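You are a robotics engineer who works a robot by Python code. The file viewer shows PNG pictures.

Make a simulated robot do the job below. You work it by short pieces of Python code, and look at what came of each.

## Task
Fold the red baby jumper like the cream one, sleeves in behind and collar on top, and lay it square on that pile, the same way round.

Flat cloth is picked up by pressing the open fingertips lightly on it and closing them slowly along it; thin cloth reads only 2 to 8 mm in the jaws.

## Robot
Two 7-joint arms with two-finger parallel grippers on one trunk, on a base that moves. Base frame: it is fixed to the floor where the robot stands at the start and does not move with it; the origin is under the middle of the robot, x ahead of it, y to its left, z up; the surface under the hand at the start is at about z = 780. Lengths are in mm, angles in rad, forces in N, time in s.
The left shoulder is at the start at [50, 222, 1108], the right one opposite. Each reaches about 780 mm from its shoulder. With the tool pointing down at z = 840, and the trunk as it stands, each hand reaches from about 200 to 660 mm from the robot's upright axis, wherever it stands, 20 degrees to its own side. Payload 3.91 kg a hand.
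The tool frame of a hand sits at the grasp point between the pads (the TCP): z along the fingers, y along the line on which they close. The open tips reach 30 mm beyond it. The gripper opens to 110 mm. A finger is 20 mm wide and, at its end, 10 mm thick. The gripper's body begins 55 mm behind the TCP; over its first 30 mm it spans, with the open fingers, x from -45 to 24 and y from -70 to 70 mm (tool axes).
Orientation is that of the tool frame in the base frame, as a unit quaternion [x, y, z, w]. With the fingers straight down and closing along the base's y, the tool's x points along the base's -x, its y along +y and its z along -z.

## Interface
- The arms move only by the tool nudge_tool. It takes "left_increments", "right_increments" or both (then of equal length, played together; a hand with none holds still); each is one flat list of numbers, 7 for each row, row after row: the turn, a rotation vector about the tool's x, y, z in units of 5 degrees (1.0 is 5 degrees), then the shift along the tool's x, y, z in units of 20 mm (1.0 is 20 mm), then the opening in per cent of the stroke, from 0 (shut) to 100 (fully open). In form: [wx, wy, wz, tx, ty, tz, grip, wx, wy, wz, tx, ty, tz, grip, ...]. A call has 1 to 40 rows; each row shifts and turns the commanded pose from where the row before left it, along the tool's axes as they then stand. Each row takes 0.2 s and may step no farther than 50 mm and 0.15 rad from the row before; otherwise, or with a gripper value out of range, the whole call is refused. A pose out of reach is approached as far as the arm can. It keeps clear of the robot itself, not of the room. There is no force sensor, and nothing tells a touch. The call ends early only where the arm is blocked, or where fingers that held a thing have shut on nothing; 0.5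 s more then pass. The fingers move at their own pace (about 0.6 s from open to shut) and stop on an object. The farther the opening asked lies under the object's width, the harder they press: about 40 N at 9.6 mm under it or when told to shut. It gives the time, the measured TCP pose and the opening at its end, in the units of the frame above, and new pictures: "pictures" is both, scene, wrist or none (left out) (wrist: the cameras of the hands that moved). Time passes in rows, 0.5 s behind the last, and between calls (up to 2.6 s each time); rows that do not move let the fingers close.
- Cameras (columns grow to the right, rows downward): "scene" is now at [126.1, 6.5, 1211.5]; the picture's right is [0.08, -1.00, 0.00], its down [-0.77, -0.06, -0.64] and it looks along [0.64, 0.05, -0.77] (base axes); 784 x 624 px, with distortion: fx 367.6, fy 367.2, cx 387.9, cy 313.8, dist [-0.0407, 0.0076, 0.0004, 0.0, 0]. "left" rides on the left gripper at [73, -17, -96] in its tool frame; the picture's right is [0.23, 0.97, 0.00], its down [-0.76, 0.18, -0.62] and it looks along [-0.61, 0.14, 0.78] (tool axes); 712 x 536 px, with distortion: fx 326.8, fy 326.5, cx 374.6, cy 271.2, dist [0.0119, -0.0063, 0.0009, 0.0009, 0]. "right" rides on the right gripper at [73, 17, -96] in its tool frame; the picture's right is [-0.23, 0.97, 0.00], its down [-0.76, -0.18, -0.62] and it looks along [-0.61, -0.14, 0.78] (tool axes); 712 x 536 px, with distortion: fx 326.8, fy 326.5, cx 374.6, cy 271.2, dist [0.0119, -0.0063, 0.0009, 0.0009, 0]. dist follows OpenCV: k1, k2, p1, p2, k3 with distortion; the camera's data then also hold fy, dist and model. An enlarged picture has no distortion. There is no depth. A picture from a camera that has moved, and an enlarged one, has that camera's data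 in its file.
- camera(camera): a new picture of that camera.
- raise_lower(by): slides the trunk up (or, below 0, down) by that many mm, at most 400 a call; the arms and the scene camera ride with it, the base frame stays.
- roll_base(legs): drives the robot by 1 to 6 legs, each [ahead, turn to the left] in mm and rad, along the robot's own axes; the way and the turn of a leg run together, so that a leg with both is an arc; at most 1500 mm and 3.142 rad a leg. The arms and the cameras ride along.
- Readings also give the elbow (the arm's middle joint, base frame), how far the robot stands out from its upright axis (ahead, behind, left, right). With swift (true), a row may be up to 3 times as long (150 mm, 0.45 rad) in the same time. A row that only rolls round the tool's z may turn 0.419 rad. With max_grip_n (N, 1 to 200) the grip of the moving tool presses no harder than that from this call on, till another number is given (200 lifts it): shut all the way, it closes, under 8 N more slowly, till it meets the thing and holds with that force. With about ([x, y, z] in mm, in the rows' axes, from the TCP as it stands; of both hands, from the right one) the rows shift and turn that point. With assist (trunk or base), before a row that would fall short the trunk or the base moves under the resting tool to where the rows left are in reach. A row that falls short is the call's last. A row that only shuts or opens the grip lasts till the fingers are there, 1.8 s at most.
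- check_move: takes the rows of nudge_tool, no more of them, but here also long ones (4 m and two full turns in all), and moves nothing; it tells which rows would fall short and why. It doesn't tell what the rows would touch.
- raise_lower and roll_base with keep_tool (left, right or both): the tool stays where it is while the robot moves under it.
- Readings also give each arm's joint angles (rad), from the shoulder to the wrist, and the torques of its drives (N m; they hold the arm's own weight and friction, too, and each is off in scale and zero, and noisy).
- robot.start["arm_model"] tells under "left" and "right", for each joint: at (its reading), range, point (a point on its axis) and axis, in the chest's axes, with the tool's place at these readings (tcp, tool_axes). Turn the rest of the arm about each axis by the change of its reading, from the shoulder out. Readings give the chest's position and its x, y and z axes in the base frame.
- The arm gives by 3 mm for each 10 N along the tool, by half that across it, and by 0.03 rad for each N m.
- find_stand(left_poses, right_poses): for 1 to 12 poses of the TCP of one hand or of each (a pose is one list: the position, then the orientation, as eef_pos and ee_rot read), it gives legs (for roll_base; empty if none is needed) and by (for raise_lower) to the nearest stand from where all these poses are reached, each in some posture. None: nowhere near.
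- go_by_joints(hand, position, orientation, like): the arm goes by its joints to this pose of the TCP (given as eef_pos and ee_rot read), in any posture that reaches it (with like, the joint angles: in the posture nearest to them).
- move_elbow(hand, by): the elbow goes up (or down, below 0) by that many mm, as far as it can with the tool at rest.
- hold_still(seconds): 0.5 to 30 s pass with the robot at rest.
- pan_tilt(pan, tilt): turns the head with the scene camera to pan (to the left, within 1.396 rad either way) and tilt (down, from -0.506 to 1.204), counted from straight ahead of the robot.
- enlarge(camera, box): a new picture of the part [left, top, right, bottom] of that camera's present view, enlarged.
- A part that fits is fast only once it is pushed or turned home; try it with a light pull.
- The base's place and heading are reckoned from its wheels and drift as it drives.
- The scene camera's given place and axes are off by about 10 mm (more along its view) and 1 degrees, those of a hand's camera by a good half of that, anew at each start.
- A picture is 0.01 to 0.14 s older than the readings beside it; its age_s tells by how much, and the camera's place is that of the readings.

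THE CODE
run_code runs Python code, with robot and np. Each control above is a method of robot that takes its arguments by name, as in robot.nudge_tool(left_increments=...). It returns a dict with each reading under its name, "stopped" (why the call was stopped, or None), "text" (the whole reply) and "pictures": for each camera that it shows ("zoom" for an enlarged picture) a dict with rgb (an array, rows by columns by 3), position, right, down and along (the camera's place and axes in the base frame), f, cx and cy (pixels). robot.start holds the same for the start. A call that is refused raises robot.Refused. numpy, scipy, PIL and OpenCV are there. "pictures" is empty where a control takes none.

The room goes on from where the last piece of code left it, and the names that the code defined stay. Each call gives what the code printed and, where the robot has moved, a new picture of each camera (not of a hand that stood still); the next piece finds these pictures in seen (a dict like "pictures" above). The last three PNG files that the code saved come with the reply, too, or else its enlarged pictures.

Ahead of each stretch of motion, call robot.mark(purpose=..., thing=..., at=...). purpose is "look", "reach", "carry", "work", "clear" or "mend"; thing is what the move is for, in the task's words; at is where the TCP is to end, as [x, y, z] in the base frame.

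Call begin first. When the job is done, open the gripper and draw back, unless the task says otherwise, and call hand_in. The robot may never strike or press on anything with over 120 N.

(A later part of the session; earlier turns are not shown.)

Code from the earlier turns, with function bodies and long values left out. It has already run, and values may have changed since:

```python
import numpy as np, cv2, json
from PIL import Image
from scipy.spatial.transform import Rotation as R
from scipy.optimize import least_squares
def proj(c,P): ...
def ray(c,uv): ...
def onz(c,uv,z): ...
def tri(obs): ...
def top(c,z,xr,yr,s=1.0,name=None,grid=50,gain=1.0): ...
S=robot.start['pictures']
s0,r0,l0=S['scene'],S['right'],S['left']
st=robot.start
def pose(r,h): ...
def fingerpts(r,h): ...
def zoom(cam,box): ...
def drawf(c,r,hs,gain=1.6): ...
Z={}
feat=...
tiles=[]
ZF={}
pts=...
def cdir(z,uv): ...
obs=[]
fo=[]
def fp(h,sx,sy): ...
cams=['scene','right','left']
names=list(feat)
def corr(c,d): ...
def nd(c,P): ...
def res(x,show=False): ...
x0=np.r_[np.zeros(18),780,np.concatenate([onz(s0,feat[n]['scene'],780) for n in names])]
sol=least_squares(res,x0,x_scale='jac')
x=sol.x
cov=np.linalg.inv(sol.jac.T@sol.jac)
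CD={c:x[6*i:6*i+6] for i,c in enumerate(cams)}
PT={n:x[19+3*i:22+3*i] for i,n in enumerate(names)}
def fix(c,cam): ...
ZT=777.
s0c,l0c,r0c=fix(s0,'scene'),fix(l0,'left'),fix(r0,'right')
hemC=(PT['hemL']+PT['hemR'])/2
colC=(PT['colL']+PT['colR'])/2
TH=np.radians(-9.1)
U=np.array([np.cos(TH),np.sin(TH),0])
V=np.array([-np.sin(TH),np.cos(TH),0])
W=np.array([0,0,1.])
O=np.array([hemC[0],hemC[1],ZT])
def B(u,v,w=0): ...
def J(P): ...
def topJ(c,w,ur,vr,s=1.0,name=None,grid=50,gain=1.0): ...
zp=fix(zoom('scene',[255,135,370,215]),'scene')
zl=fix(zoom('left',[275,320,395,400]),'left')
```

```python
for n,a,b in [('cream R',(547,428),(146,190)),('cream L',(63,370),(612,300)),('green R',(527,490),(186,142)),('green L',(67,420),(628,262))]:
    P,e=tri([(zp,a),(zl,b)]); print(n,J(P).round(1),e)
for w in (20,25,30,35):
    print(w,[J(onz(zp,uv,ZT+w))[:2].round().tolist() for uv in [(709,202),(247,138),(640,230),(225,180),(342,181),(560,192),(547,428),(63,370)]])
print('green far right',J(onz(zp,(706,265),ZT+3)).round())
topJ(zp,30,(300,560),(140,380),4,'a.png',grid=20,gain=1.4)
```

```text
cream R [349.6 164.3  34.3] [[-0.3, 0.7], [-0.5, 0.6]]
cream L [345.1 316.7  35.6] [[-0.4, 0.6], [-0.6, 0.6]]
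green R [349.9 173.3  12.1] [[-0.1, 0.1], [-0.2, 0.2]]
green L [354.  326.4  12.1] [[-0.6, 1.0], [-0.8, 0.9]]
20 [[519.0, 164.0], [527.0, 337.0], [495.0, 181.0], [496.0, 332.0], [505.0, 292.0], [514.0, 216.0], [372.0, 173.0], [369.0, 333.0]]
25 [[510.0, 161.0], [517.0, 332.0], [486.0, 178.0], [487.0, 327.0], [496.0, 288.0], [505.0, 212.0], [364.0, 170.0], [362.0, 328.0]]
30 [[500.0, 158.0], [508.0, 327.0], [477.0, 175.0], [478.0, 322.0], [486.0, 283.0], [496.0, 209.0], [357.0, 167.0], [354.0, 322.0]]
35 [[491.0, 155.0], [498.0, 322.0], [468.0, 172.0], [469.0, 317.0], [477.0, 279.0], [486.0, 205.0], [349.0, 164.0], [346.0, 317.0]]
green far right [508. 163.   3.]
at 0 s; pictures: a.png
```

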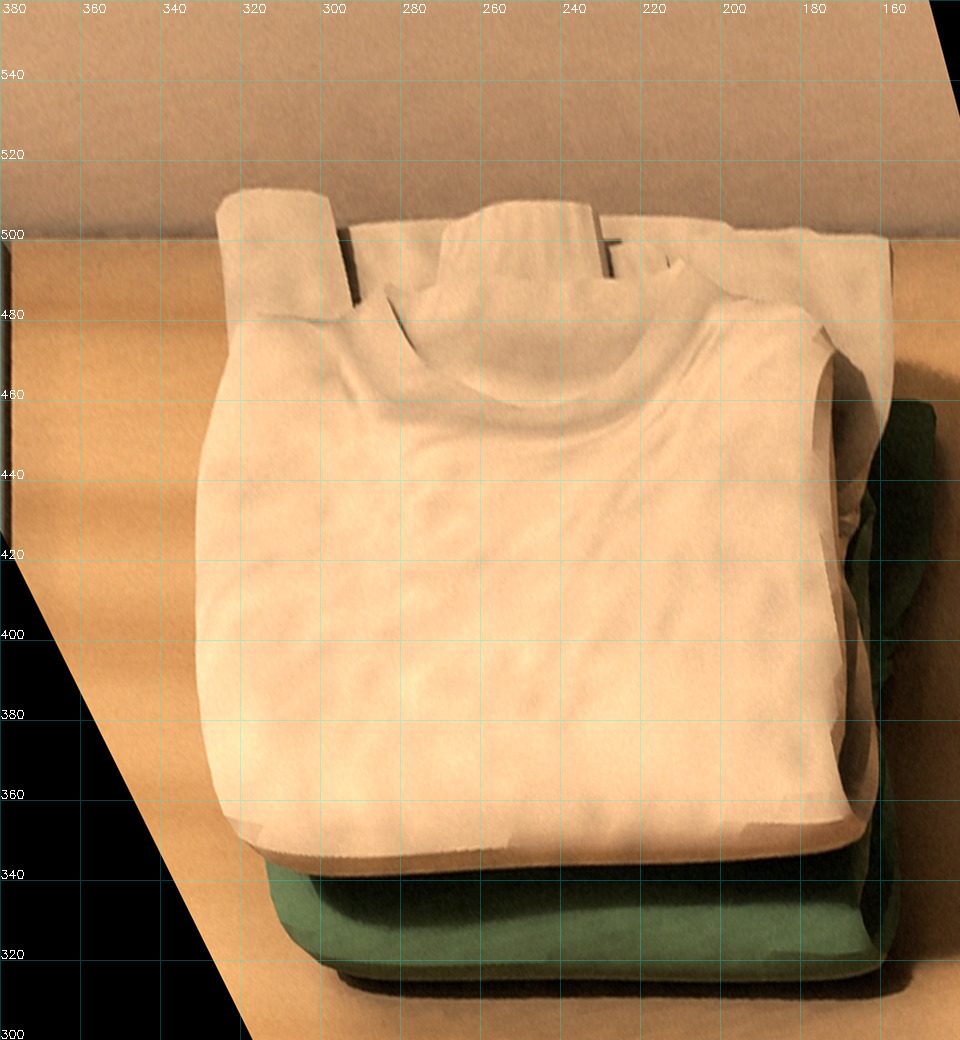

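```python
AM=st['arm_model']
def fk(h,q,full=False):
    m=AM[h]; Rm=np.eye(3); t=np.zeros(3); P=[]
    for i in range(7):
        p=np.array(m['point'][i]); a=np.array(m['axis'][i]); a/=np.linalg.norm(a)
        P.append(Rm@p+t)
        Ri=R.from_rotvec(a*(q[i]-m['at'][i])).as_matrix()
        t=t+Rm@(p-Ri@p); Rm=Rm@Ri
    T=Rm@R.from_matrix(np.array(m['tool_axes']).T).as_matrix()
    return (Rm@np.array(m['tcp'])+t,T,P) if full else (Rm@np.array(m['tcp'])+t,T)
def ik(h,p,M,q0=None,n=6):
    lo,hi=np.array(AM[h]['range']).T; best=None; rs=np.random.RandomState(0)
    for k in range(n):
        qi=np.array(AM[h]['at'] if q0 is None else q0,float)
        if k: qi=qi+rs.randn(7)*[.4,.3,.4,.3,.6,.4,2]
        qi=np.clip(qi,lo+.06,hi-.06)
        def f(q):
            a,T=fk(h,q); return np.r_[a-p,200*R.from_matrix(T@M.T).as_rotvec(),0.3*(q-qi)]
        s=least_squares(f,qi,bounds=(lo+.05,hi-.05),max_nfev=60); e=np.linalg.norm(s.fun[:6])
        if best is None or e<best[0]-0.2: best=(e,s.x)
        if e<0.5: break
    return best
def ori(cam,lean=0,leandir=0):
    # in the jumper frame: camera side (tool x) at angle cam; the wrist leans by lean towards leandir (deg)
    c=np.radians(cam); x=np.array([np.cos(c),np.sin(c),0]); z=np.array([0,0,-1.]); M=np.array([x,np.cross(z,x),z]).T
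    d=np.radians(leandir); ax=np.array([-np.sin(d),np.cos(d),0])
    return R.from_rotvec(ax*np.radians(lean)).as_matrix()@M
plan=[('left','cuff',(85,335,0),ori(217)),('left','apex',(130,76,240),ori(190)),('left','P1',(89,-160,50),ori(150)),('left','P2',(15,20,10),ori(263)),
('right','corner',(14,112,0),ori(180)),('right','corner2',(14,45,12),ori(180,45,-90)),
('left','corner',(14,-112,0),ori(0)),('left','corner2',(14,-45,12),ori(0,45,90)),
('left','shoulder',(315,60,0),ori(90)),('left','mid',(160,60,150),ori(90)),('left','hem',(0,60,20),ori(90,20,180)),
('left','fold',(165,0,0),ori(90,35,0)),('left','hang',(420,243,200),ori(-90,45,180)),('left','lay',(365,243,50),ori(-90,60,180))]
for stand in [(-265,0),(-290,-20)]:
    print(stand)
    for h,n,tip,M in plan:
        p=np.array(tip,float)-30*M[:,2]+[-stand[0],-stand[1],ZT-1108]
        e,q=ik(h,p,M); print(' ',h,n,round(e,1),q.round(2))
print('wheels',onz(s0c,(322,563),150).round(),onz(s0c,(468,575),150).round(), J([-1,-3.4,0]))
```

```text
(-265, 0)
  left cuff 0.0 [ 1.83  1.28 -2.27  2.05 -1.72  1.13 -1.72]
  left apex 0.0 [ 2.18  0.47 -1.88  1.8  -1.04  1.45 -1.75]
  left P1 0.0 [ 1.73 -0.32 -1.95  1.29 -1.3   1.21 -2.13]
  left P2 0.0 [ 1.57  0.28 -1.95  2.12 -1.77  1.25  0.18]
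  right corner 0.0 [ 1.42 -0.13 -1.82  1.68 -1.75  1.36 -1.29]
  right corner2 0.0 [ 0.98  0.69 -1.6   2.19 -2.13  0.73 -1.63]
  left corner 0.0 [ 1.9  -0.35 -2.19  1.68 -1.26  0.84  1.81]
  left corner2 0.0 [ 0.83  0.69 -1.44  2.19 -2.13  0.83  1.42]
  left shoulder 103.7 [ 1.85  0.07 -2.52  1.49 -1.73  0.58 -2.95]
  left mid 67.9 [ 1.81  0.42 -1.72  1.95 -1.57  1.47 -2.95]
  left hem 0.0 [ 1.67  0.22 -2.14  2.44 -2.21  1.39 -2.36]
  left fold 135.3 [ 1.27  0.21 -1.52  1.48 -1.57  1.58 -2.95]
  left hang 0.0 [ 1.8   0.69 -1.87  1.36 -1.94  0.88 -0.7 ]
  left lay 16.1 [ 0.99  0.85 -1.28  1.64 -2.81  0.81 -0.42]
(-290, -20)
  left cuff 0.0 [ 1.83  1.24 -2.27  1.92 -1.65  1.12 -1.83]
  left apex 0.0 [ 2.16  0.5  -1.89  1.72 -1.07  1.48 -1.85]
  left P1 0.0 [ 1.72 -0.26 -1.95  1.28 -1.3   1.22 -2.2 ]
  left P2 0.0 [ 1.61  0.35 -1.98  2.09 -1.74  1.21  0.07]
  right corner 0.0 [ 1.43 -0.19 -1.82  1.53 -1.7   1.35 -1.39]
  right corner2 0.0 [ 1.02  0.61 -1.6   2.09 -2.06  0.72 -1.67]
  left corner 0.0 [ 1.94 -0.31 -2.25  1.69 -1.19  0.78  1.71]
  left corner2 0.0 [ 0.86  0.74 -1.42  2.14 -1.98  0.8   1.28]
  left shoulder 113.8 [ 1.83  0.11 -2.52  1.44 -1.79  0.57 -2.95]
  left mid 82.1 [ 1.95  0.43 -1.92  1.96 -1.57  1.3  -2.95]
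  left hem 0.0 [ 1.7   0.35 -2.17  2.43 -2.23  1.33 -2.48]
  left fold 148.9 [ 1.32  0.25 -1.57  1.47 -1.57  1.54 -2.95]
  left hang 0.0 [ 1.82  0.64 -1.94  1.2  -1.8   0.79 -0.83]
  left lay 9.1 [ 0.86  0.79 -1.06  1.52 -2.81  0.75 -0.6 ]
wheels [219. 178. 150.] [ 219. -174.  150.] [-392.94523995 -122.13397938 -777.        ]
at 0 s; pictures: none, as the robot has not moved
```

```python
j0=J([-1,-3.4,0]); d=np.array([-272,-5])-j0[:2]; a=np.arctan2(d[1],d[0]); h0=-0.002-TH
legs=[[0,float(a-h0)],[float(np.linalg.norm(d)),0],[0,float(-a)]]
print(legs)
robot.mark(purpose='reach',thing='red baby jumper',at=B(-272+350,200,333).round().tolist())
r=robot.roll_base(legs=legs); print(r['text'])
last=r
```

```text
[[0, 0.612566197341467], [168.36900009261387, 0], [0, -0.769391159272951]]
clock: 5.2
left_eef_pos: [517.1, 241.5, 1110.0]
left_ee_rot: [0.079, 0.997, 0.0, -0.001]
left_opening: 109.9
left_joint angles: [2.356, 0.88, -1.836, 1.965, -0.984, 1.712, -2.079]
left_joint torques: [9.13, -2.35, 4.2, -3.02, 0.01, -0.07, -0.04]
left_elbow: [405.0, 502.0, 1249.0]
right_eef_pos: [437.5, -64.5, 1031.7]
right_ee_rot: [0.08, 0.997, 0.001, 0.0]
right_opening: 109.9
right_joint angles: [1.866, 0.696, -1.459, 2.154, -1.215, 1.689, -1.651]
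right_joint torques: [7.93, -0.51, 6.2, -2.07, -0.07, 0.05, 0.06]
right_elbow: [351.0, -337.0, 1180.0]
trunk travel left (down, up): [-350.0, 133.0]
robot x, y, heading: [136.0, 100.2, -0.162]
stands out: [400.0, 290.0, 510.0, 460.0]
chest position: [138.6, 100.7, 1107.9]
chest axes: [[0.9871, -0.1602, 0.0], [0.1602, 0.9871, -0.0002], [0.0001, 0.0002, 1.0]]
head pan, tilt: [0.077, 0.878]
at 5 s; pictures: scene, right, left
```

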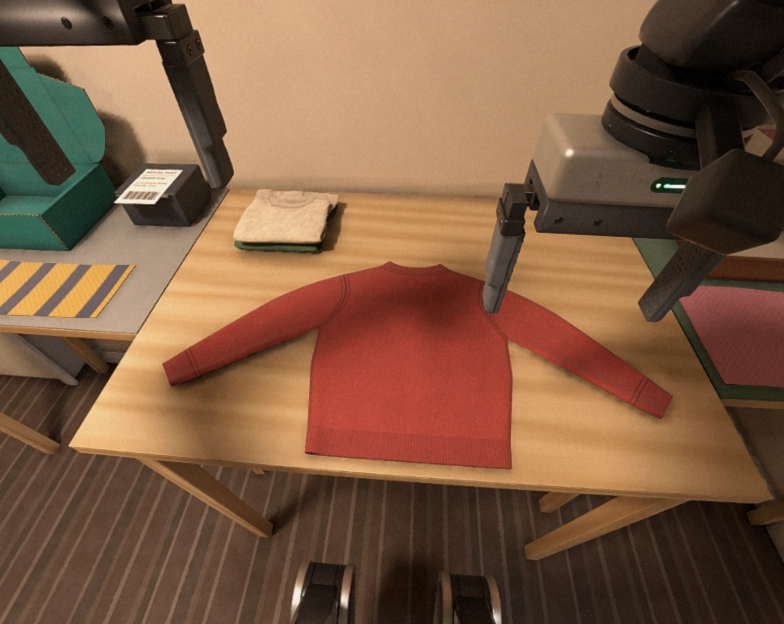

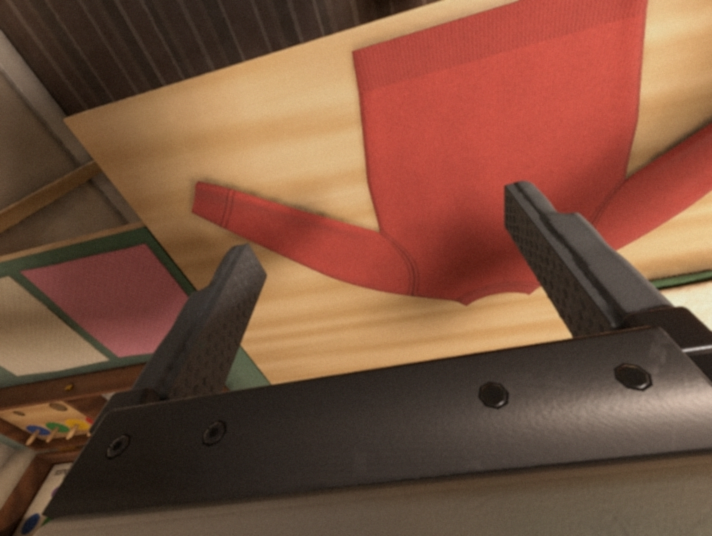

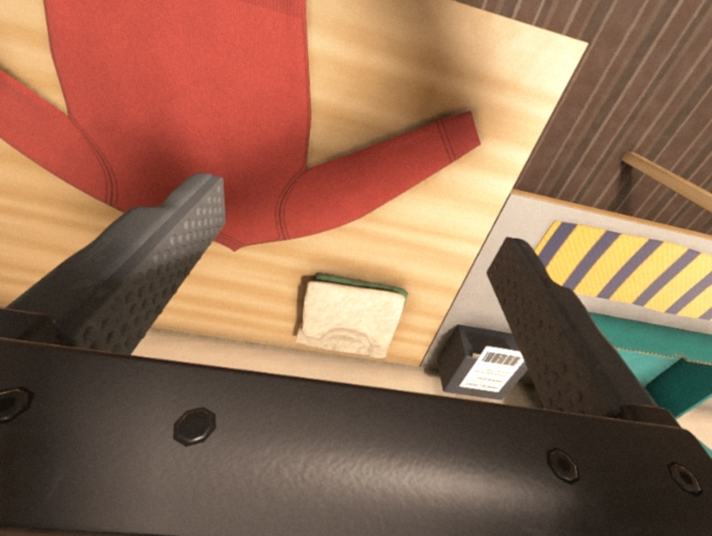

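```python
S1={k:seen[k] for k in cams}; st1=last
feat1={'hemL':['scene'],'hemR':['scene','right'],'cuffL1':['scene','left'],'cuffL2':['scene','left'],'cuffR1':['scene','right'],'cuffR2':['scene','right'],
'pitL':['scene','left'],'pitR':['scene','right','left'],'colL':['scene','left','right'],'colR':['scene','right'],'tabL':['scene','left'],'tabR':['scene','right']}
tiles=[];ZF1={}
for n,cl in feat1.items():
    for cam in cl:
        uv=proj(fix(S1[cam],cam),PT[n]); H,Wd=S1[cam]['rgb'].shape[:2]
        z=zoom(cam,[int(max(0,uv[0]-30)),int(max(0,uv[1]-24)),int(min(Wd,uv[0]+30)),int(min(H,uv[1]+24))])
        q=np.round(proj(fix(z,cam),PT[n])).astype(int)
        h=100; pad=cv2.copyMakeBorder(z['rgb'],h,h,h,h,cv2.BORDER_CONSTANT)
        t=pad[q[1]:q[1]+2*h,q[0]:q[0]+2*h].copy()
        t=np.clip(t*1.3,0,255).astype(np.uint8)
        cv2.putText(t,n+' '+cam,(2,12),0,0.45,(255,255,255),1); cv2.rectangle(t,(0,0),(199,199),(0,0,0),1)
        ZF1[(n,cam)]=(z,q-h,len(tiles)); tiles.append(t)
while len(tiles)%7: tiles.append(np.zeros_like(tiles[0]))
Image.fromarray(np.vstack([np.hstack(tiles[i:i+7]) for i in range(0,len(tiles),7)])).save('a.png')
zp1=zoom('scene',[225,175,350,265]); zl1=zoom('left',[285,265,420,370])
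Image.fromarray(np.clip(zp1['rgb']*1.3,0,255).astype(np.uint8)).save('b.png'); Image.fromarray(np.clip(zl1['rgb']*1.2,0,255).astype(np.uint8)).save('c.png')
```

```text
at 5 s; pictures: a.png, b.png, c.png
```

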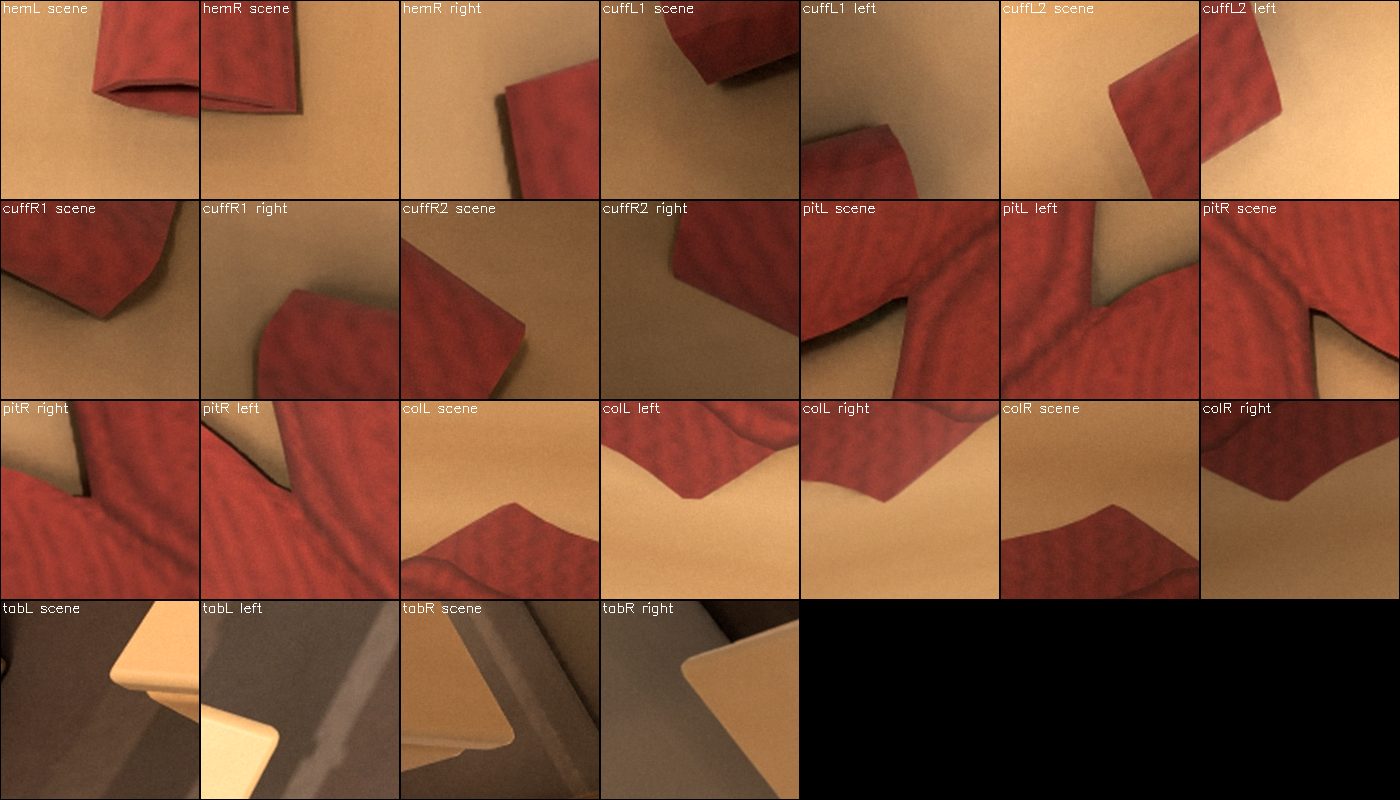

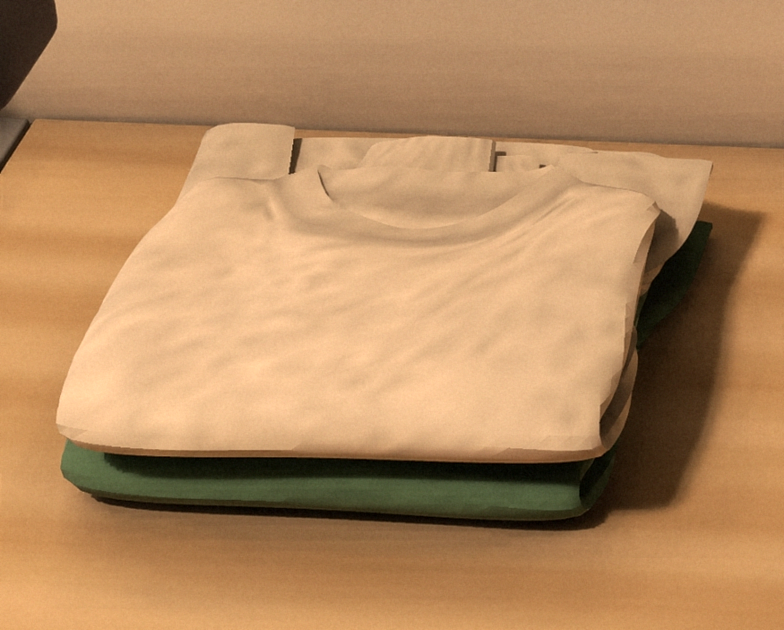

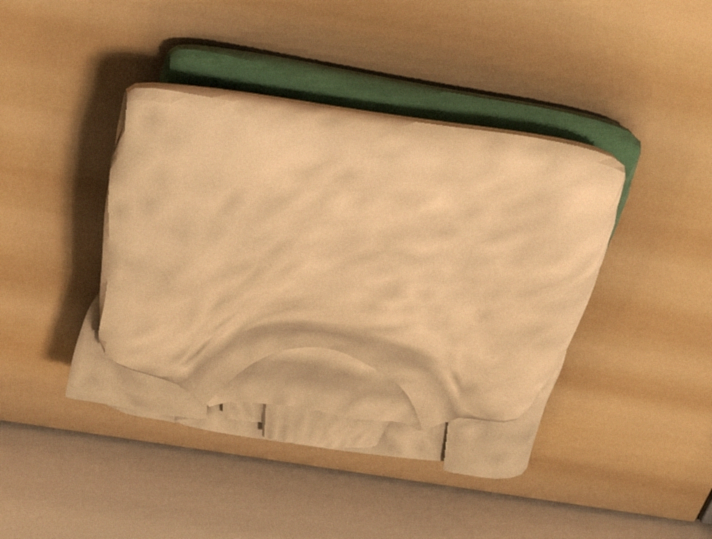

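```python
pts1=[(93,92),(298,111),(505,87),(709,84),(889,124),(1108,90),(1282,111),
(104,319),(295,289),(526,326),(673,274),(909,297),(1092,307),(1310,308),
(90,497),(294,491),(514,502),(692,500),(885,502),(1113,504),(1285,502),
(109,675),(279,735),(515,736),(681,665)]
obs1=[]
for (n,cam),(z,o,i) in ZF1.items():
    uv=np.array(pts1[i])-[200*(i%7),200*(i//7)]+o; obs1.append((n,cam,cdir(z,uv)))
def drift(P,d): 
    c=np.array([136,100,0.]); return R.from_rotvec([0,0,d[2]]).apply(P-c)+c+[d[0],d[1],0]
def res2(x,show=False):
    r=list(res(x[:-3])); D={c:x[6*i:6*i+6] for i,c in enumerate(cams)}; C={c:corr(S1[c],D[c]) for c in cams}
    Pn={n:x[19+3*i:22+3*i] for i,n in enumerate(names)}
    for n,cam,m in obs1:
        e=(nd(C[cam],drift(Pn[n],x[-3:]))-m)*350; r+=list(e/(0.7 if n[:3]=='tab' else 0.4))
        if show: print(n,cam,e.round(2))
    r+=list(x[-3:]/[8,8,.02])
    return np.array(r)
sol=least_squares(res2,np.r_[x,0,0,0],x_scale='jac'); x2=sol.x; res2(x2,True)
cov=np.linalg.inv(sol.jac.T@sol.jac); print('zt',x2[18],np.sqrt(cov[18,18]),sol.cost,'drift',x2[-3:])
CD={c:x2[6*i:6*i+6] for i,c in enumerate(cams)}
for c in cams: print(c,CD[c][:3].round(1),np.degrees(CD[c][3:]).round(2))
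PT={n:drift(x2[19+3*i:22+3*i],x2[-3:]) for i,n in enumerate(names)}
ZT=round(float(x2[18]),1)
dd=PT['tabL']-PT['tabR']; TH=np.arctan2(-dd[0],dd[1]); U=np.array([np.cos(TH),np.sin(TH),0]); V=np.array([-np.sin(TH),np.cos(TH),0])
hemC=(PT['hemL']+PT['hemR'])/2; O=np.array([hemC[0],hemC[1],ZT]); print(TH,O)
for n in names: print(n,J(PT[n]).round(1))
a,b=fix(zp1,'scene'),fix(zl1,'left')
for n,p,q in [('farR',(713,161),(66,397)),('stripL',(294,126),(444,470)),('colLtip',(318,168),(418,427)),('colRtip',(553,164),(205,407)),('nearR',(600,450),(129,90)),('nearL',(57,428),(624,168)),('cuff',(492,140),(265,437))]:
    P,e=tri([(a,p),(b,q)]); print(n,J(P).round(1),e)
print('far table corner',J(onz(a,(35,119),ZT)).round(), 'robot',J(st1['chest position']).round())
```

```text
hemL scene [0.17 0.03]
hemR scene [-0.05 -0.03]
hemR right [-0.19 -0.04]
cuffL1 scene [ 0.06 -0.05]
cuffL1 left [ 0.08 -0.1 ]
cuffL2 scene [ 0.27 -0.2 ]
cuffL2 left [0.34 0.09]
cuffR1 scene [ 0.03 -0.14]
cuffR1 right [-0.15 -0.25]
cuffR2 scene [-0.24 -0.02]
cuffR2 right [0.2 0.1]
pitL scene [-0.03 -0.14]
pitL left [ 0.03 -0.09]
pitR scene [-0.12 -0.05]
pitR right [ 0.1  -0.13]
pitR left [-0.18  0.  ]
colL scene [-0.1  -0.05]
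colL left [-0.29 -0.03]
colL right [0.03 0.12]
colR scene [ 0.05 -0.06]
colR right [ 0.07 -0.08]
tabL scene [ 0.33 -0.04]
tabL left [ 0.37 -0.04]
tabR scene [-0.06 -0.05]
tabR right [-0.1  0.1]
zt 777.6864483724959 1.308502765687575 27.14469985651211 drift [ 0.63439637  2.21730438 -0.0063867 ]
scene [-3.6 -3.2  2.6] [0.31 0.17 0.32]
right [ 0.4 -4.6  1. ] [-0.19 -0.26  1.04]
left [ 3.2 -2.5 14. ] [ 0.27 -0.    0.15]
-0.16501135612273884 [405.92632602  55.63639186 777.7       ]
hemL [  0.  119.7   4.9]
hemR [  -0.  -119.7    1.5]
cuffL1 [ 72.7 316.6   2. ]
cuffL2 [104.7 343.9   5.3]
cuffR1 [  72.8 -316.2    1.7]
cuffR2 [ 104.7 -342.9    5.5]
pitL [185.8 139.7   2.2]
pitR [ 186.1 -138.6    1.7]
colL [341.3  44.6   1.9]
colR [340.4 -43.3   2.8]
tabL [-14.5 410.8  -0.9]
tabR [ -14.5 -410.2   -0.8]
farR [500.5 157.7  28.7] [[0.3, -0.4], [0.2, -0.5]]
stripL [506.2 295.9  31.6] [[0.3, -0.3], [0.2, -0.3]]
colLtip [484.3 281.7  31.2] [[1.0, -1.7], [1.1, -1.6]]
colRtip [487.5 206.1  33.9] [[0.8, -1.6], [0.9, -1.4]]
nearR [349.7 164.4  32.5] [[1.0, -1.5], [1.0, -1.3]]
nearL [343.3 315.6  36. ] [[0.4, -0.2], [0.3, -0.3]]
cuff [500.9 229.2  32.8] [[0.4, -0.5], [0.3, -0.5]]
far table corner [555. 411.   0.] robot [-271.    1.  330.]
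at 5 s; pictures: none, as the robot has not moved
```

```python
from scipy.interpolate import PchipInterpolator, CubicHermiteSpline
def JM(): return np.array([U,V,W]).T
def oriP(p):
    l=np.hypot(p[4],p[5]); return ori(p[3],l,np.degrees(np.arctan2(p[5],p[4])))
def toBase(p):   # p = u,v,w of the fingertips' middle, camera side, lean of wrist to +u, to +v, opening mm
    M=JM()@oriP(p); return B(*p[:3])-30*M[:,2],M
def fromRead(r,h,near=180):
    p,Q=pose(r,h); M=JM().T@Q.as_matrix(); tip=J(p)+30*M[:,2]; b=-M[:,2]
    l=np.degrees(np.arctan2(np.hypot(b[0],b[1]),b[2])); d=np.arctan2(b[1],b[0])
    M0=R.from_rotvec(-np.radians(l)*np.array([-np.sin(d),np.cos(d),0])).as_matrix()@M
    c=np.degrees(np.arctan2(M0[1,0],M0[0,0])); c=near+(c-near+180)%360-180
    return np.array([*tip,c,l*np.cos(d),l*np.sin(d),r[h+'_opening']])
cur={h:fromRead(st1,h) for h in ('left','right')}
for h in cur: cur[h][6]=110
def path(h,wps,N=None):
    ts=np.array([0]+[w[0] for w in wps],float); Y=np.array([cur[h]]+[w[1] for w in wps],float)
    d=PchipInterpolator(ts,Y).derivative()(ts); d[0]=0; d[-1]=0
    f=CubicHermiteSpline(ts,Y,d); N=N or int(ts[-1]); t=np.minimum(np.arange(1,N+1),ts[-1])
    P=f(t); P[:,6]=np.interp(t,ts,Y[:,6]); return P
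def rows(h,P):
    p0,M0=toBase(cur[h]); out=[]
    for p in P:
        p1,M1=toBase(p); w=R.from_matrix(M0.T@M1).as_rotvec(); t=M0.T@(p1-p0)
        assert np.linalg.norm(w)<0.1495 and np.linalg.norm(t)<49.5,(h,len(out),np.linalg.norm(w),np.linalg.norm(t))
        out+=list(np.degrees(w)/5)+list(t/20)+[float(np.clip(p[6]/1.1,0,100))]; p0,M0=p1,M1
    return [float(v) for v in out]
np.set_printoptions(suppress=True,linewidth=160)
def report(r):
    for h in ('left','right'):
        m=fromRead(r,h,cur[h][3]); print(h,m.round(1),'err',(m-cur[h]).round(1),'\n   q',r[h+'_joint angles'],'tq',r[h+'_joint torques'],'elb',J(r[h+'_elbow']).round())
    print('stopped',r['stopped'],'chest',J(r['chest position']).round(1),'t',r['clock'])
def go(left=None,right=None,check=False,**kw):
    global last
    Wp={h:w for h,w in (('left',left),('right',right)) if w}
    N=int(max(w[-1][0] for w in Wp.values())); P={h:path(h,w,N) for h,w in Wp.items()}
    a={h+'_increments':rows(h,P[h]) for h in P}
    if check:
        r=robot.check_move(**a); print(r['text']); return r
    r=robot.nudge_tool(**a,**kw); last=r
    for h in P: cur[h]=P[h][-1].copy()
    report(r)
    if r['stopped']: print(r['text'])
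    return r
def cam(c): return fix(robot.camera(camera=c)['pictures'][c],c)
print(cur)
e=np.array([-0.649,0.761]); cuffL=np.array([88.7,330.3])-9*e; camL=np.degrees(np.arctan2(e[1],e[0]))+90; print(cuffL,camL)
LW=[(7,[90,305,110,212,0,0,60]),(12,[*cuffL,16,camL,0,0,38])]
RW=[(8,[20,90,90,180,0,0,55]),(12,[14,113,16,180,0,0,32])]
go(LW,RW,check=True)
```

```text
{'left': array([ 79.07316132, 201.59555908, 302.30005998, 180.39341315,   0.11415436,   0.00983452, 110.        ]), 'right': array([  50.87373145, -113.25834335,  224.00005998,  180.27920297,    0.00971997,   -0.11415503,  110.        ])}
[ 94.541 323.451] 220.45838170759217
every row is in reach
at 5 s; pictures: scene
```

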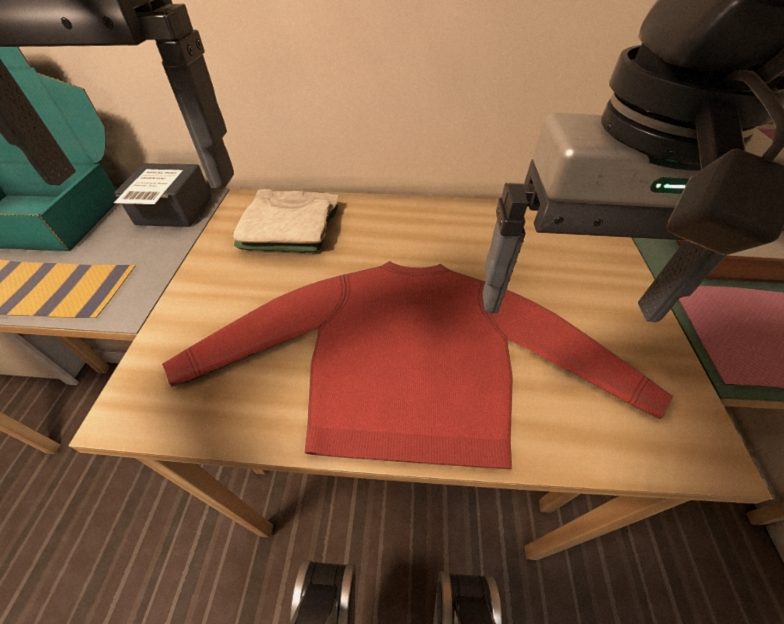

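```python
LW=[(7,[90,305,110,212,0,0,60]),(12,[*cuffL,13,camL,0,0,38])]
RW=[(8,[20,90,90,180,0,0,55]),(12,[14,113,13,180,0,0,32])]
robot.mark(purpose='reach',thing='left cuff and left hem corner of the red jumper',at=B(*cuffL,30).round().tolist())
r=go(LW,RW)
```

```text
left [ 95.1 323.7  13.3 220.1   0.1   0.2  38.1] err [ 0.5  0.2  0.3 -0.4  0.1  0.2  0.1] 
   q [1.822, 1.222, -2.206, 2.016, -1.665, 1.175, -1.66] tq [8.88, -1.33, 4.47, 0.53, 0.0, -0.02, -0.06] elb [-107.  498.  346.]
right [ 14.1 112.8  12.5 180.2  -0.    0.1  31.8] err [ 0.1 -0.2 -0.5  0.2 -0.   0.1 -0.2] 
   q [1.517, -0.14, -1.843, 1.684, -1.656, 1.318, -1.297] tq [8.54, 0.06, 7.29, 0.09, -0.22, -0.12, 0.12] elb [  70. -160.  307.]
stopped None chest [-271.2    0.3  328.2] t 8.1
at 8 s; pictures: scene, right, left
```

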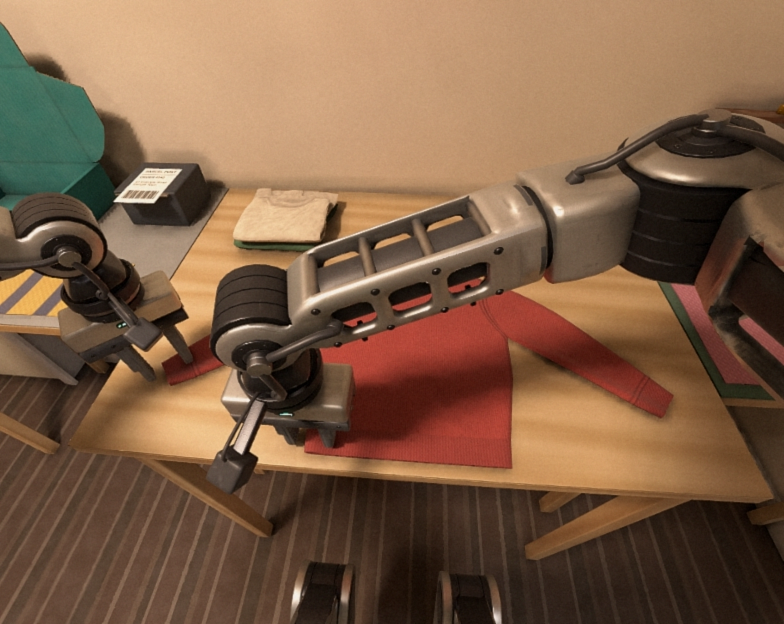

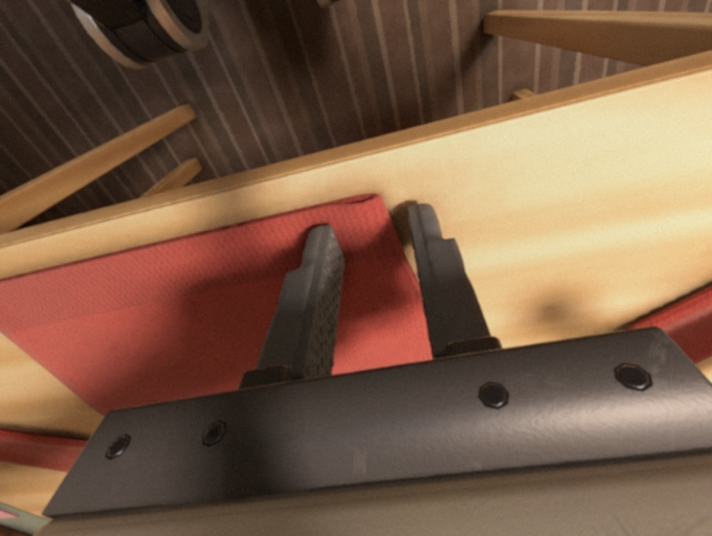

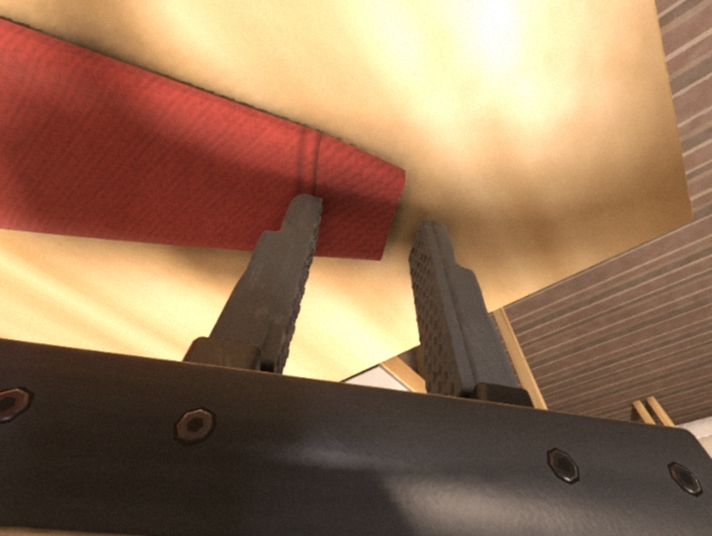

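```python
def mod(h,**k):
    p=cur[h].copy()
    for n,v in k.items():
        i=['u','v','w','c','lu','lv','g'].index(n[1:] if n[0]=='d' else n)
        p[i]=p[i]+v if n[0]=='d' else v
    return p
print(J(onz(fix(seen['right'],'right'),(381,196),ZT+4.9)).round(1),J(onz(fix(seen['left'],'left'),(405,171),ZT+2)).round(1),J(onz(fix(seen['left'],'left'),(381,260),ZT+5.3)).round(1))
r=go([(3,mod('left',w=-0.5))],[(3,mod('right',w=0))])
a=zoom('left',[260,140,500,320]); b=zoom('right',[260,150,500,330])
```

```text
[  1.  119.1   4.9] [ 71.5 316.5   2. ] [102.8 343.4   5.3]
left [ 95.3 322.7   3.5 220.6  -0.4   0.3  37.7] err [ 0.8 -0.7  4.   0.1 -0.4  0.3 -0.3] 
   q [1.749, 1.22, -2.161, 2.004, -1.696, 1.155, -1.648] tq [6.03, -1.08, 2.54, 0.37, 0.06, -0.1, -0.05] elb [-105.  497.  339.]
right [ 14.2 112.6   4.3 180.1  -0.1   0.3  31.8] err [ 0.2 -0.4  4.3  0.1 -0.1  0.3 -0.2] 
   q [1.499, -0.147, -1.861, 1.667, -1.67, 1.306, -1.3] tq [6.94, -0.54, 3.86, -0.15, -0.06, -0.26, 0.06] elb [  70. -158.  302.]
stopped None chest [-272.1   -0.2  329.5] t 9.1
at 9 s; pictures: scene, right, left, 076_zoom.png, 077_zoom.png
```

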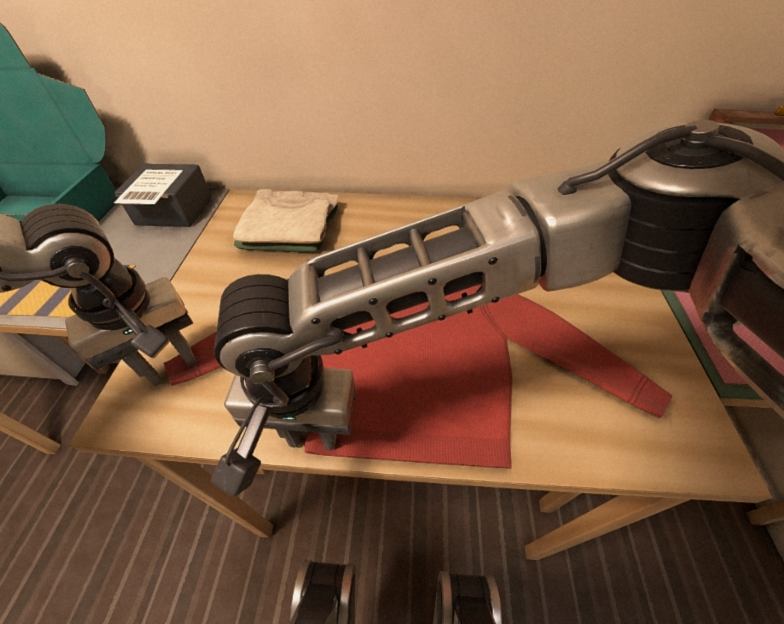

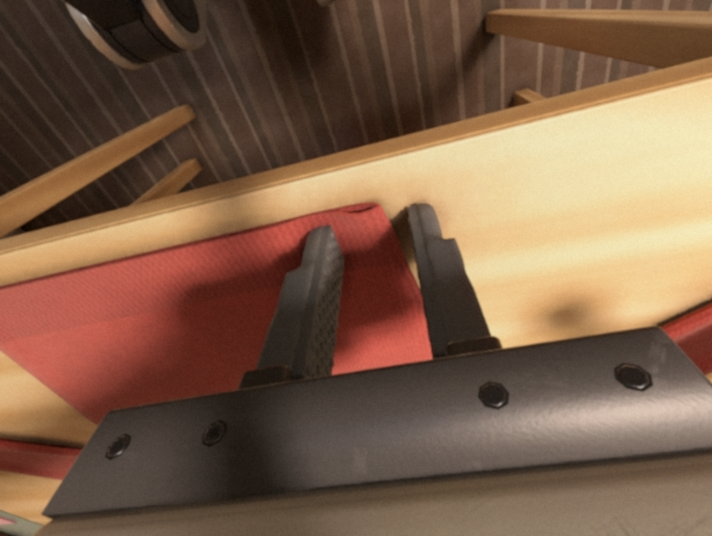

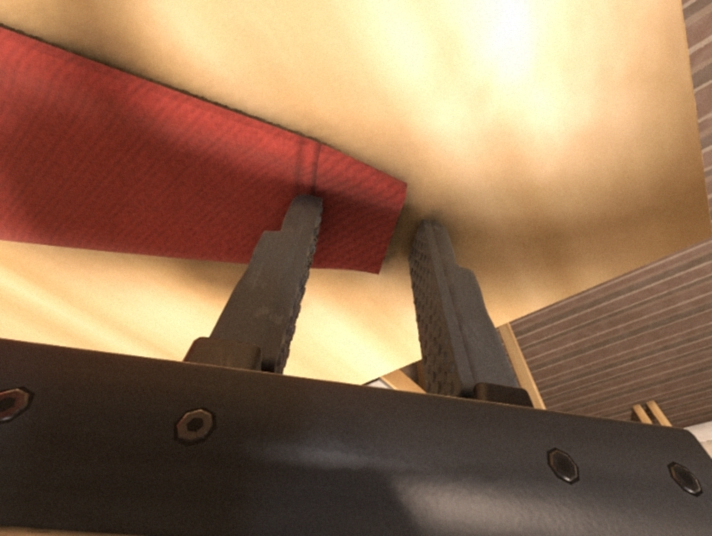

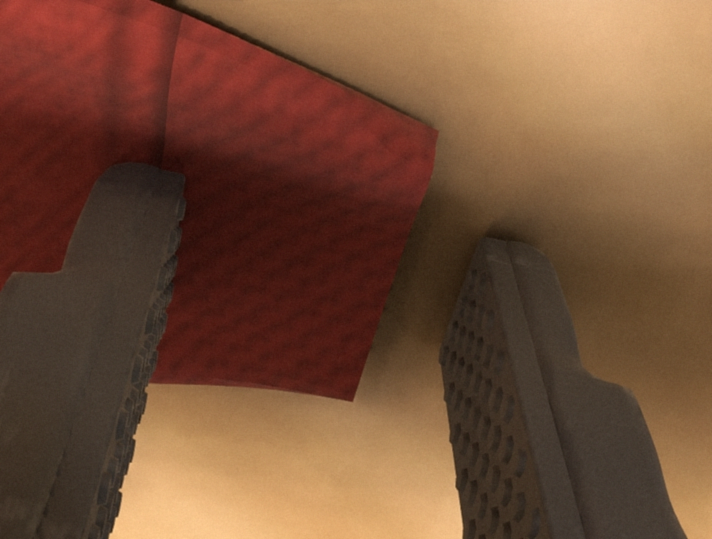

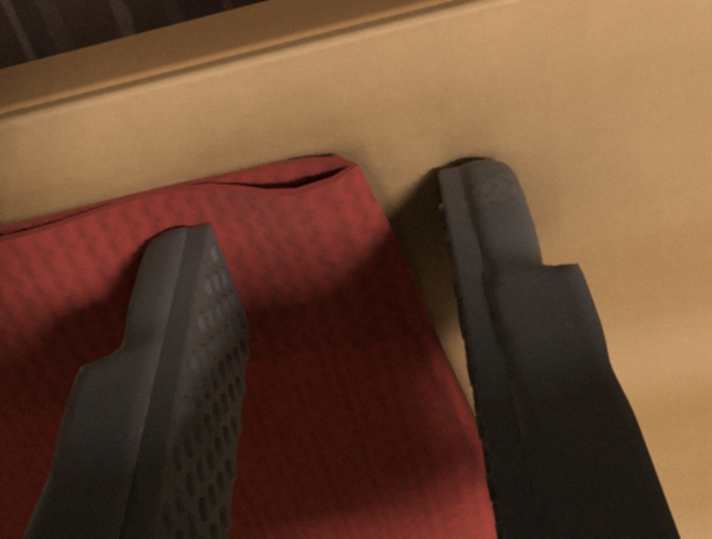

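```python
L0,R0=cur['left'].copy(),cur['right'].copy()
def Lp(s,g,w): return [*(L0[:2]-s*e),w,camL,0,0,g]
def Rp(s,g,w): return [R0[0],R0[1]-s,w,180,0,0,g]
LW=[(1,Lp(2,32,1.5)),(4,Lp(11,14,1.5)),(5,Lp(14,0,1.5)),(7,Lp(15,0,1.8))]
RW=[(1,Rp(1.5,28,2.3)),(4,Rp(8.5,14,2.3)),(5,Rp(11.5,0,2.3)),(7,Rp(12.5,0,2.6))]
r=go(LW,RW)
a=zoom('left',[260,140,500,320]); b=zoom('right',[260,150,500,330])
```

```text
left [104.8 312.1   4.1 220.4  -0.3   0.1   2.2] err [ 0.5  0.1  2.3 -0.  -0.3  0.1  2.2] 
   q [1.74, 1.169, -2.147, 1.983, -1.682, 1.155, -1.621] tq [7.56, -1.53, 3.76, -0.09, -0.06, -0.33, -0.02] elb [-91. 491. 340.]
right [ 13.6 101.1   4.9 180.1  -0.1  -0.2   2.2] err [-0.4  0.6  2.3  0.1 -0.1 -0.2  2.2] 
   q [1.506, -0.105, -1.866, 1.724, -1.684, 1.293, -1.285] tq [8.07, 0.39, 5.01, 0.1, 0.01, 0.16, 0.09] elb [  72. -171.  304.]
stopped None chest [-271.5    0.1  329.2] t 10.6
at 11 s; pictures: scene, right, left, 080_zoom.png, 081_zoom.png
```

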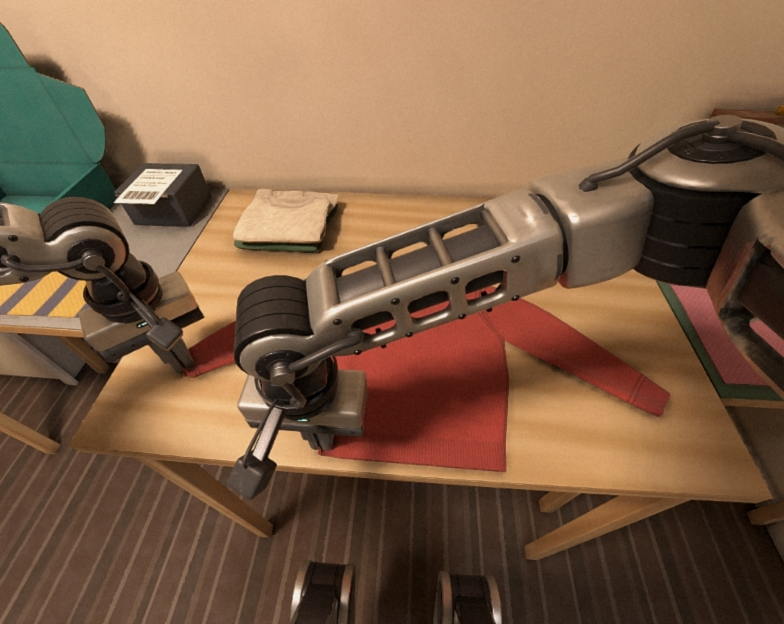

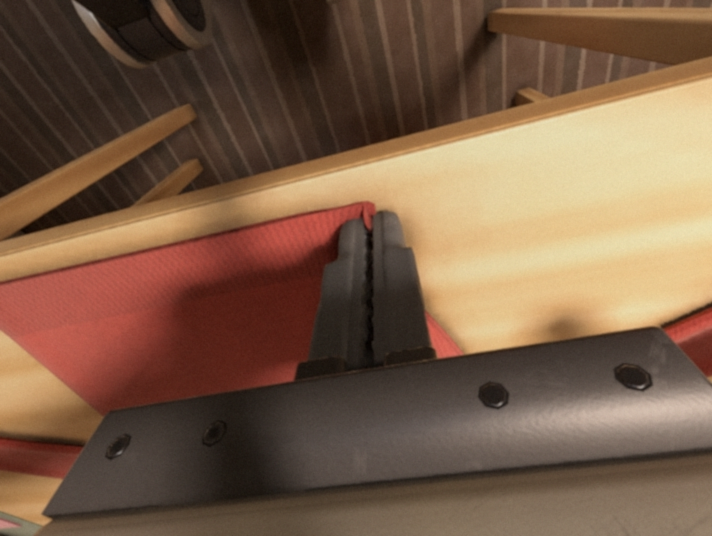

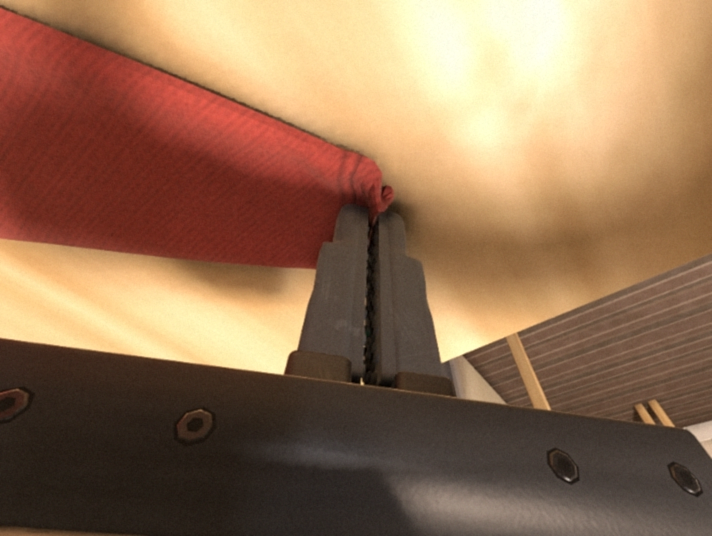

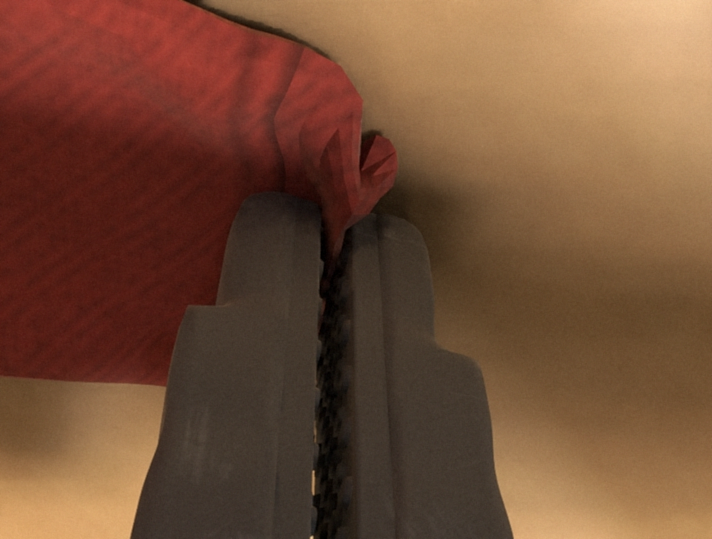

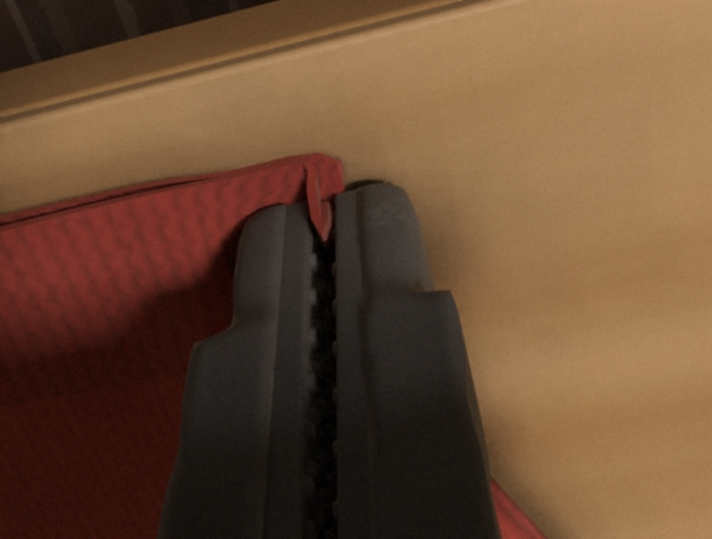

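```python
sc=fix(seen['scene'],'scene')
im=topJ(sc,4,(-60,400),(-420,420),1.6,'a.png')
def PL(u,v,w,c,lu=0,lv=0,g=0): return [u,v,w,c,lu,lv,g]
LW=[(3,PL(107,300,55,217)),(8,PL(108,215,165,207)),(14,PL(108,95,218,190))]
RW=[(3,PL(14,100,10,180)),(8,PL(14,82,30,180,0,-17)),(14,PL(14,52,18,180,0,-42))]
go(LW,RW,check=True)
```

```text
every row is in reach
at 11 s; pictures: scene, a.png
```

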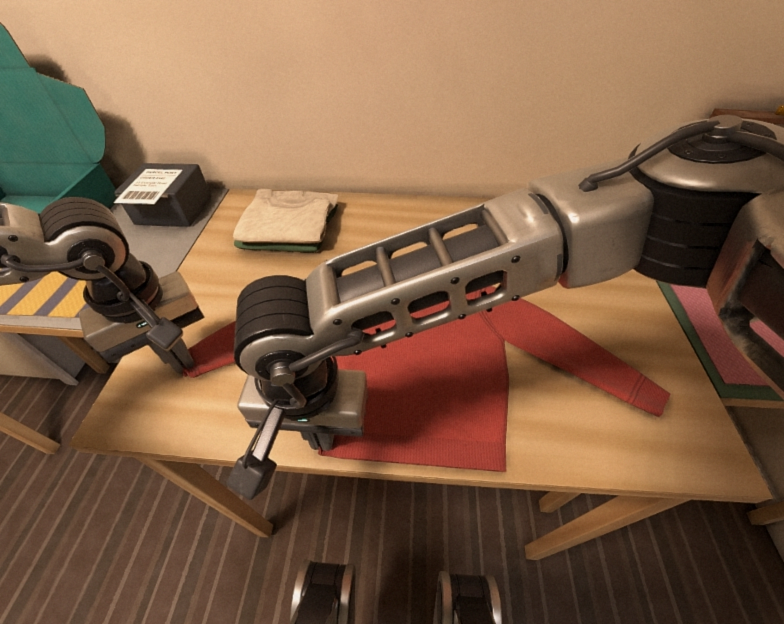

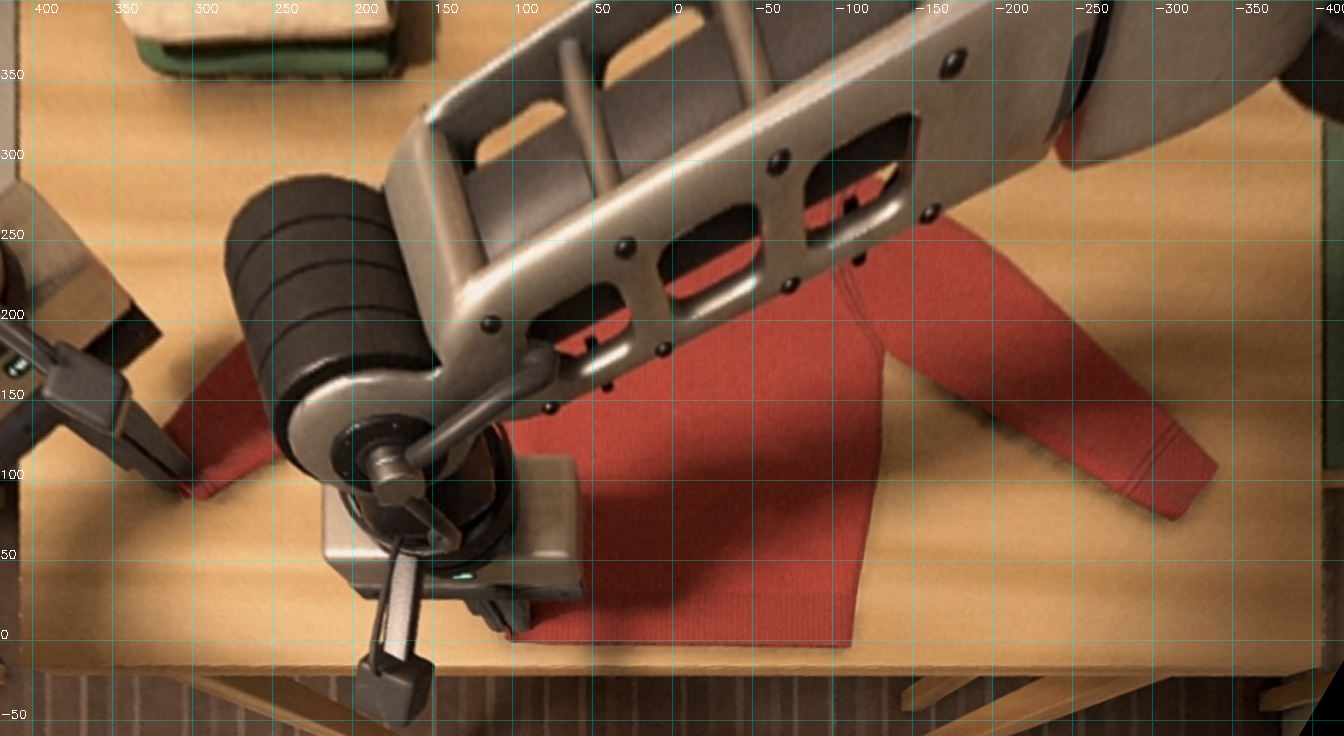

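```python
LW=[(3,PL(107,302,55,217)),(8,PL(108,220,170,207)),(14,PL(108,90,220,190))]
RW=[(3,PL(14,100,11,180)),(8,PL(14,84,28,180,0,-17)),(14,PL(13,55,18,180,0,-42))]
robot.mark(purpose='work',thing='left side and sleeve of the red jumper',at=B(108,90,250).round().tolist())
r=go(LW,RW)
a=zoom('right',[200,100,600,400]); b=zoom('scene',[230,230,530,480])
```

```text
left [107.7  89.5 220.  189.9  -0.2  -0.2   2.2] err [-0.3 -0.5  0.  -0.1 -0.2 -0.2  2.2] 
   q [2.049, 0.548, -1.749, 1.906, -1.166, 1.518, -1.662] tq [11.95, 0.38, 4.91, -2.46, 0.09, 0.06, -0.02] elb [ 14. 362. 448.]
right [ 12.7  54.3  17.9 180.    0.1 -42.    2.2] err [-0.3 -0.7 -0.1 -0.   0.1  0.   2.2] 
   q [1.293, 0.597, -1.869, 2.187, -2.154, 0.621, -1.389] tq [7.74, 0.41, 6.88, 1.8, -0.29, -0.82, 0.05] elb [  26. -372.  253.]
stopped None chest [-271.1    0.4  329.5] t 13.9
at 14 s; pictures: scene, right, left, 086_zoom.png, 087_zoom.png
```

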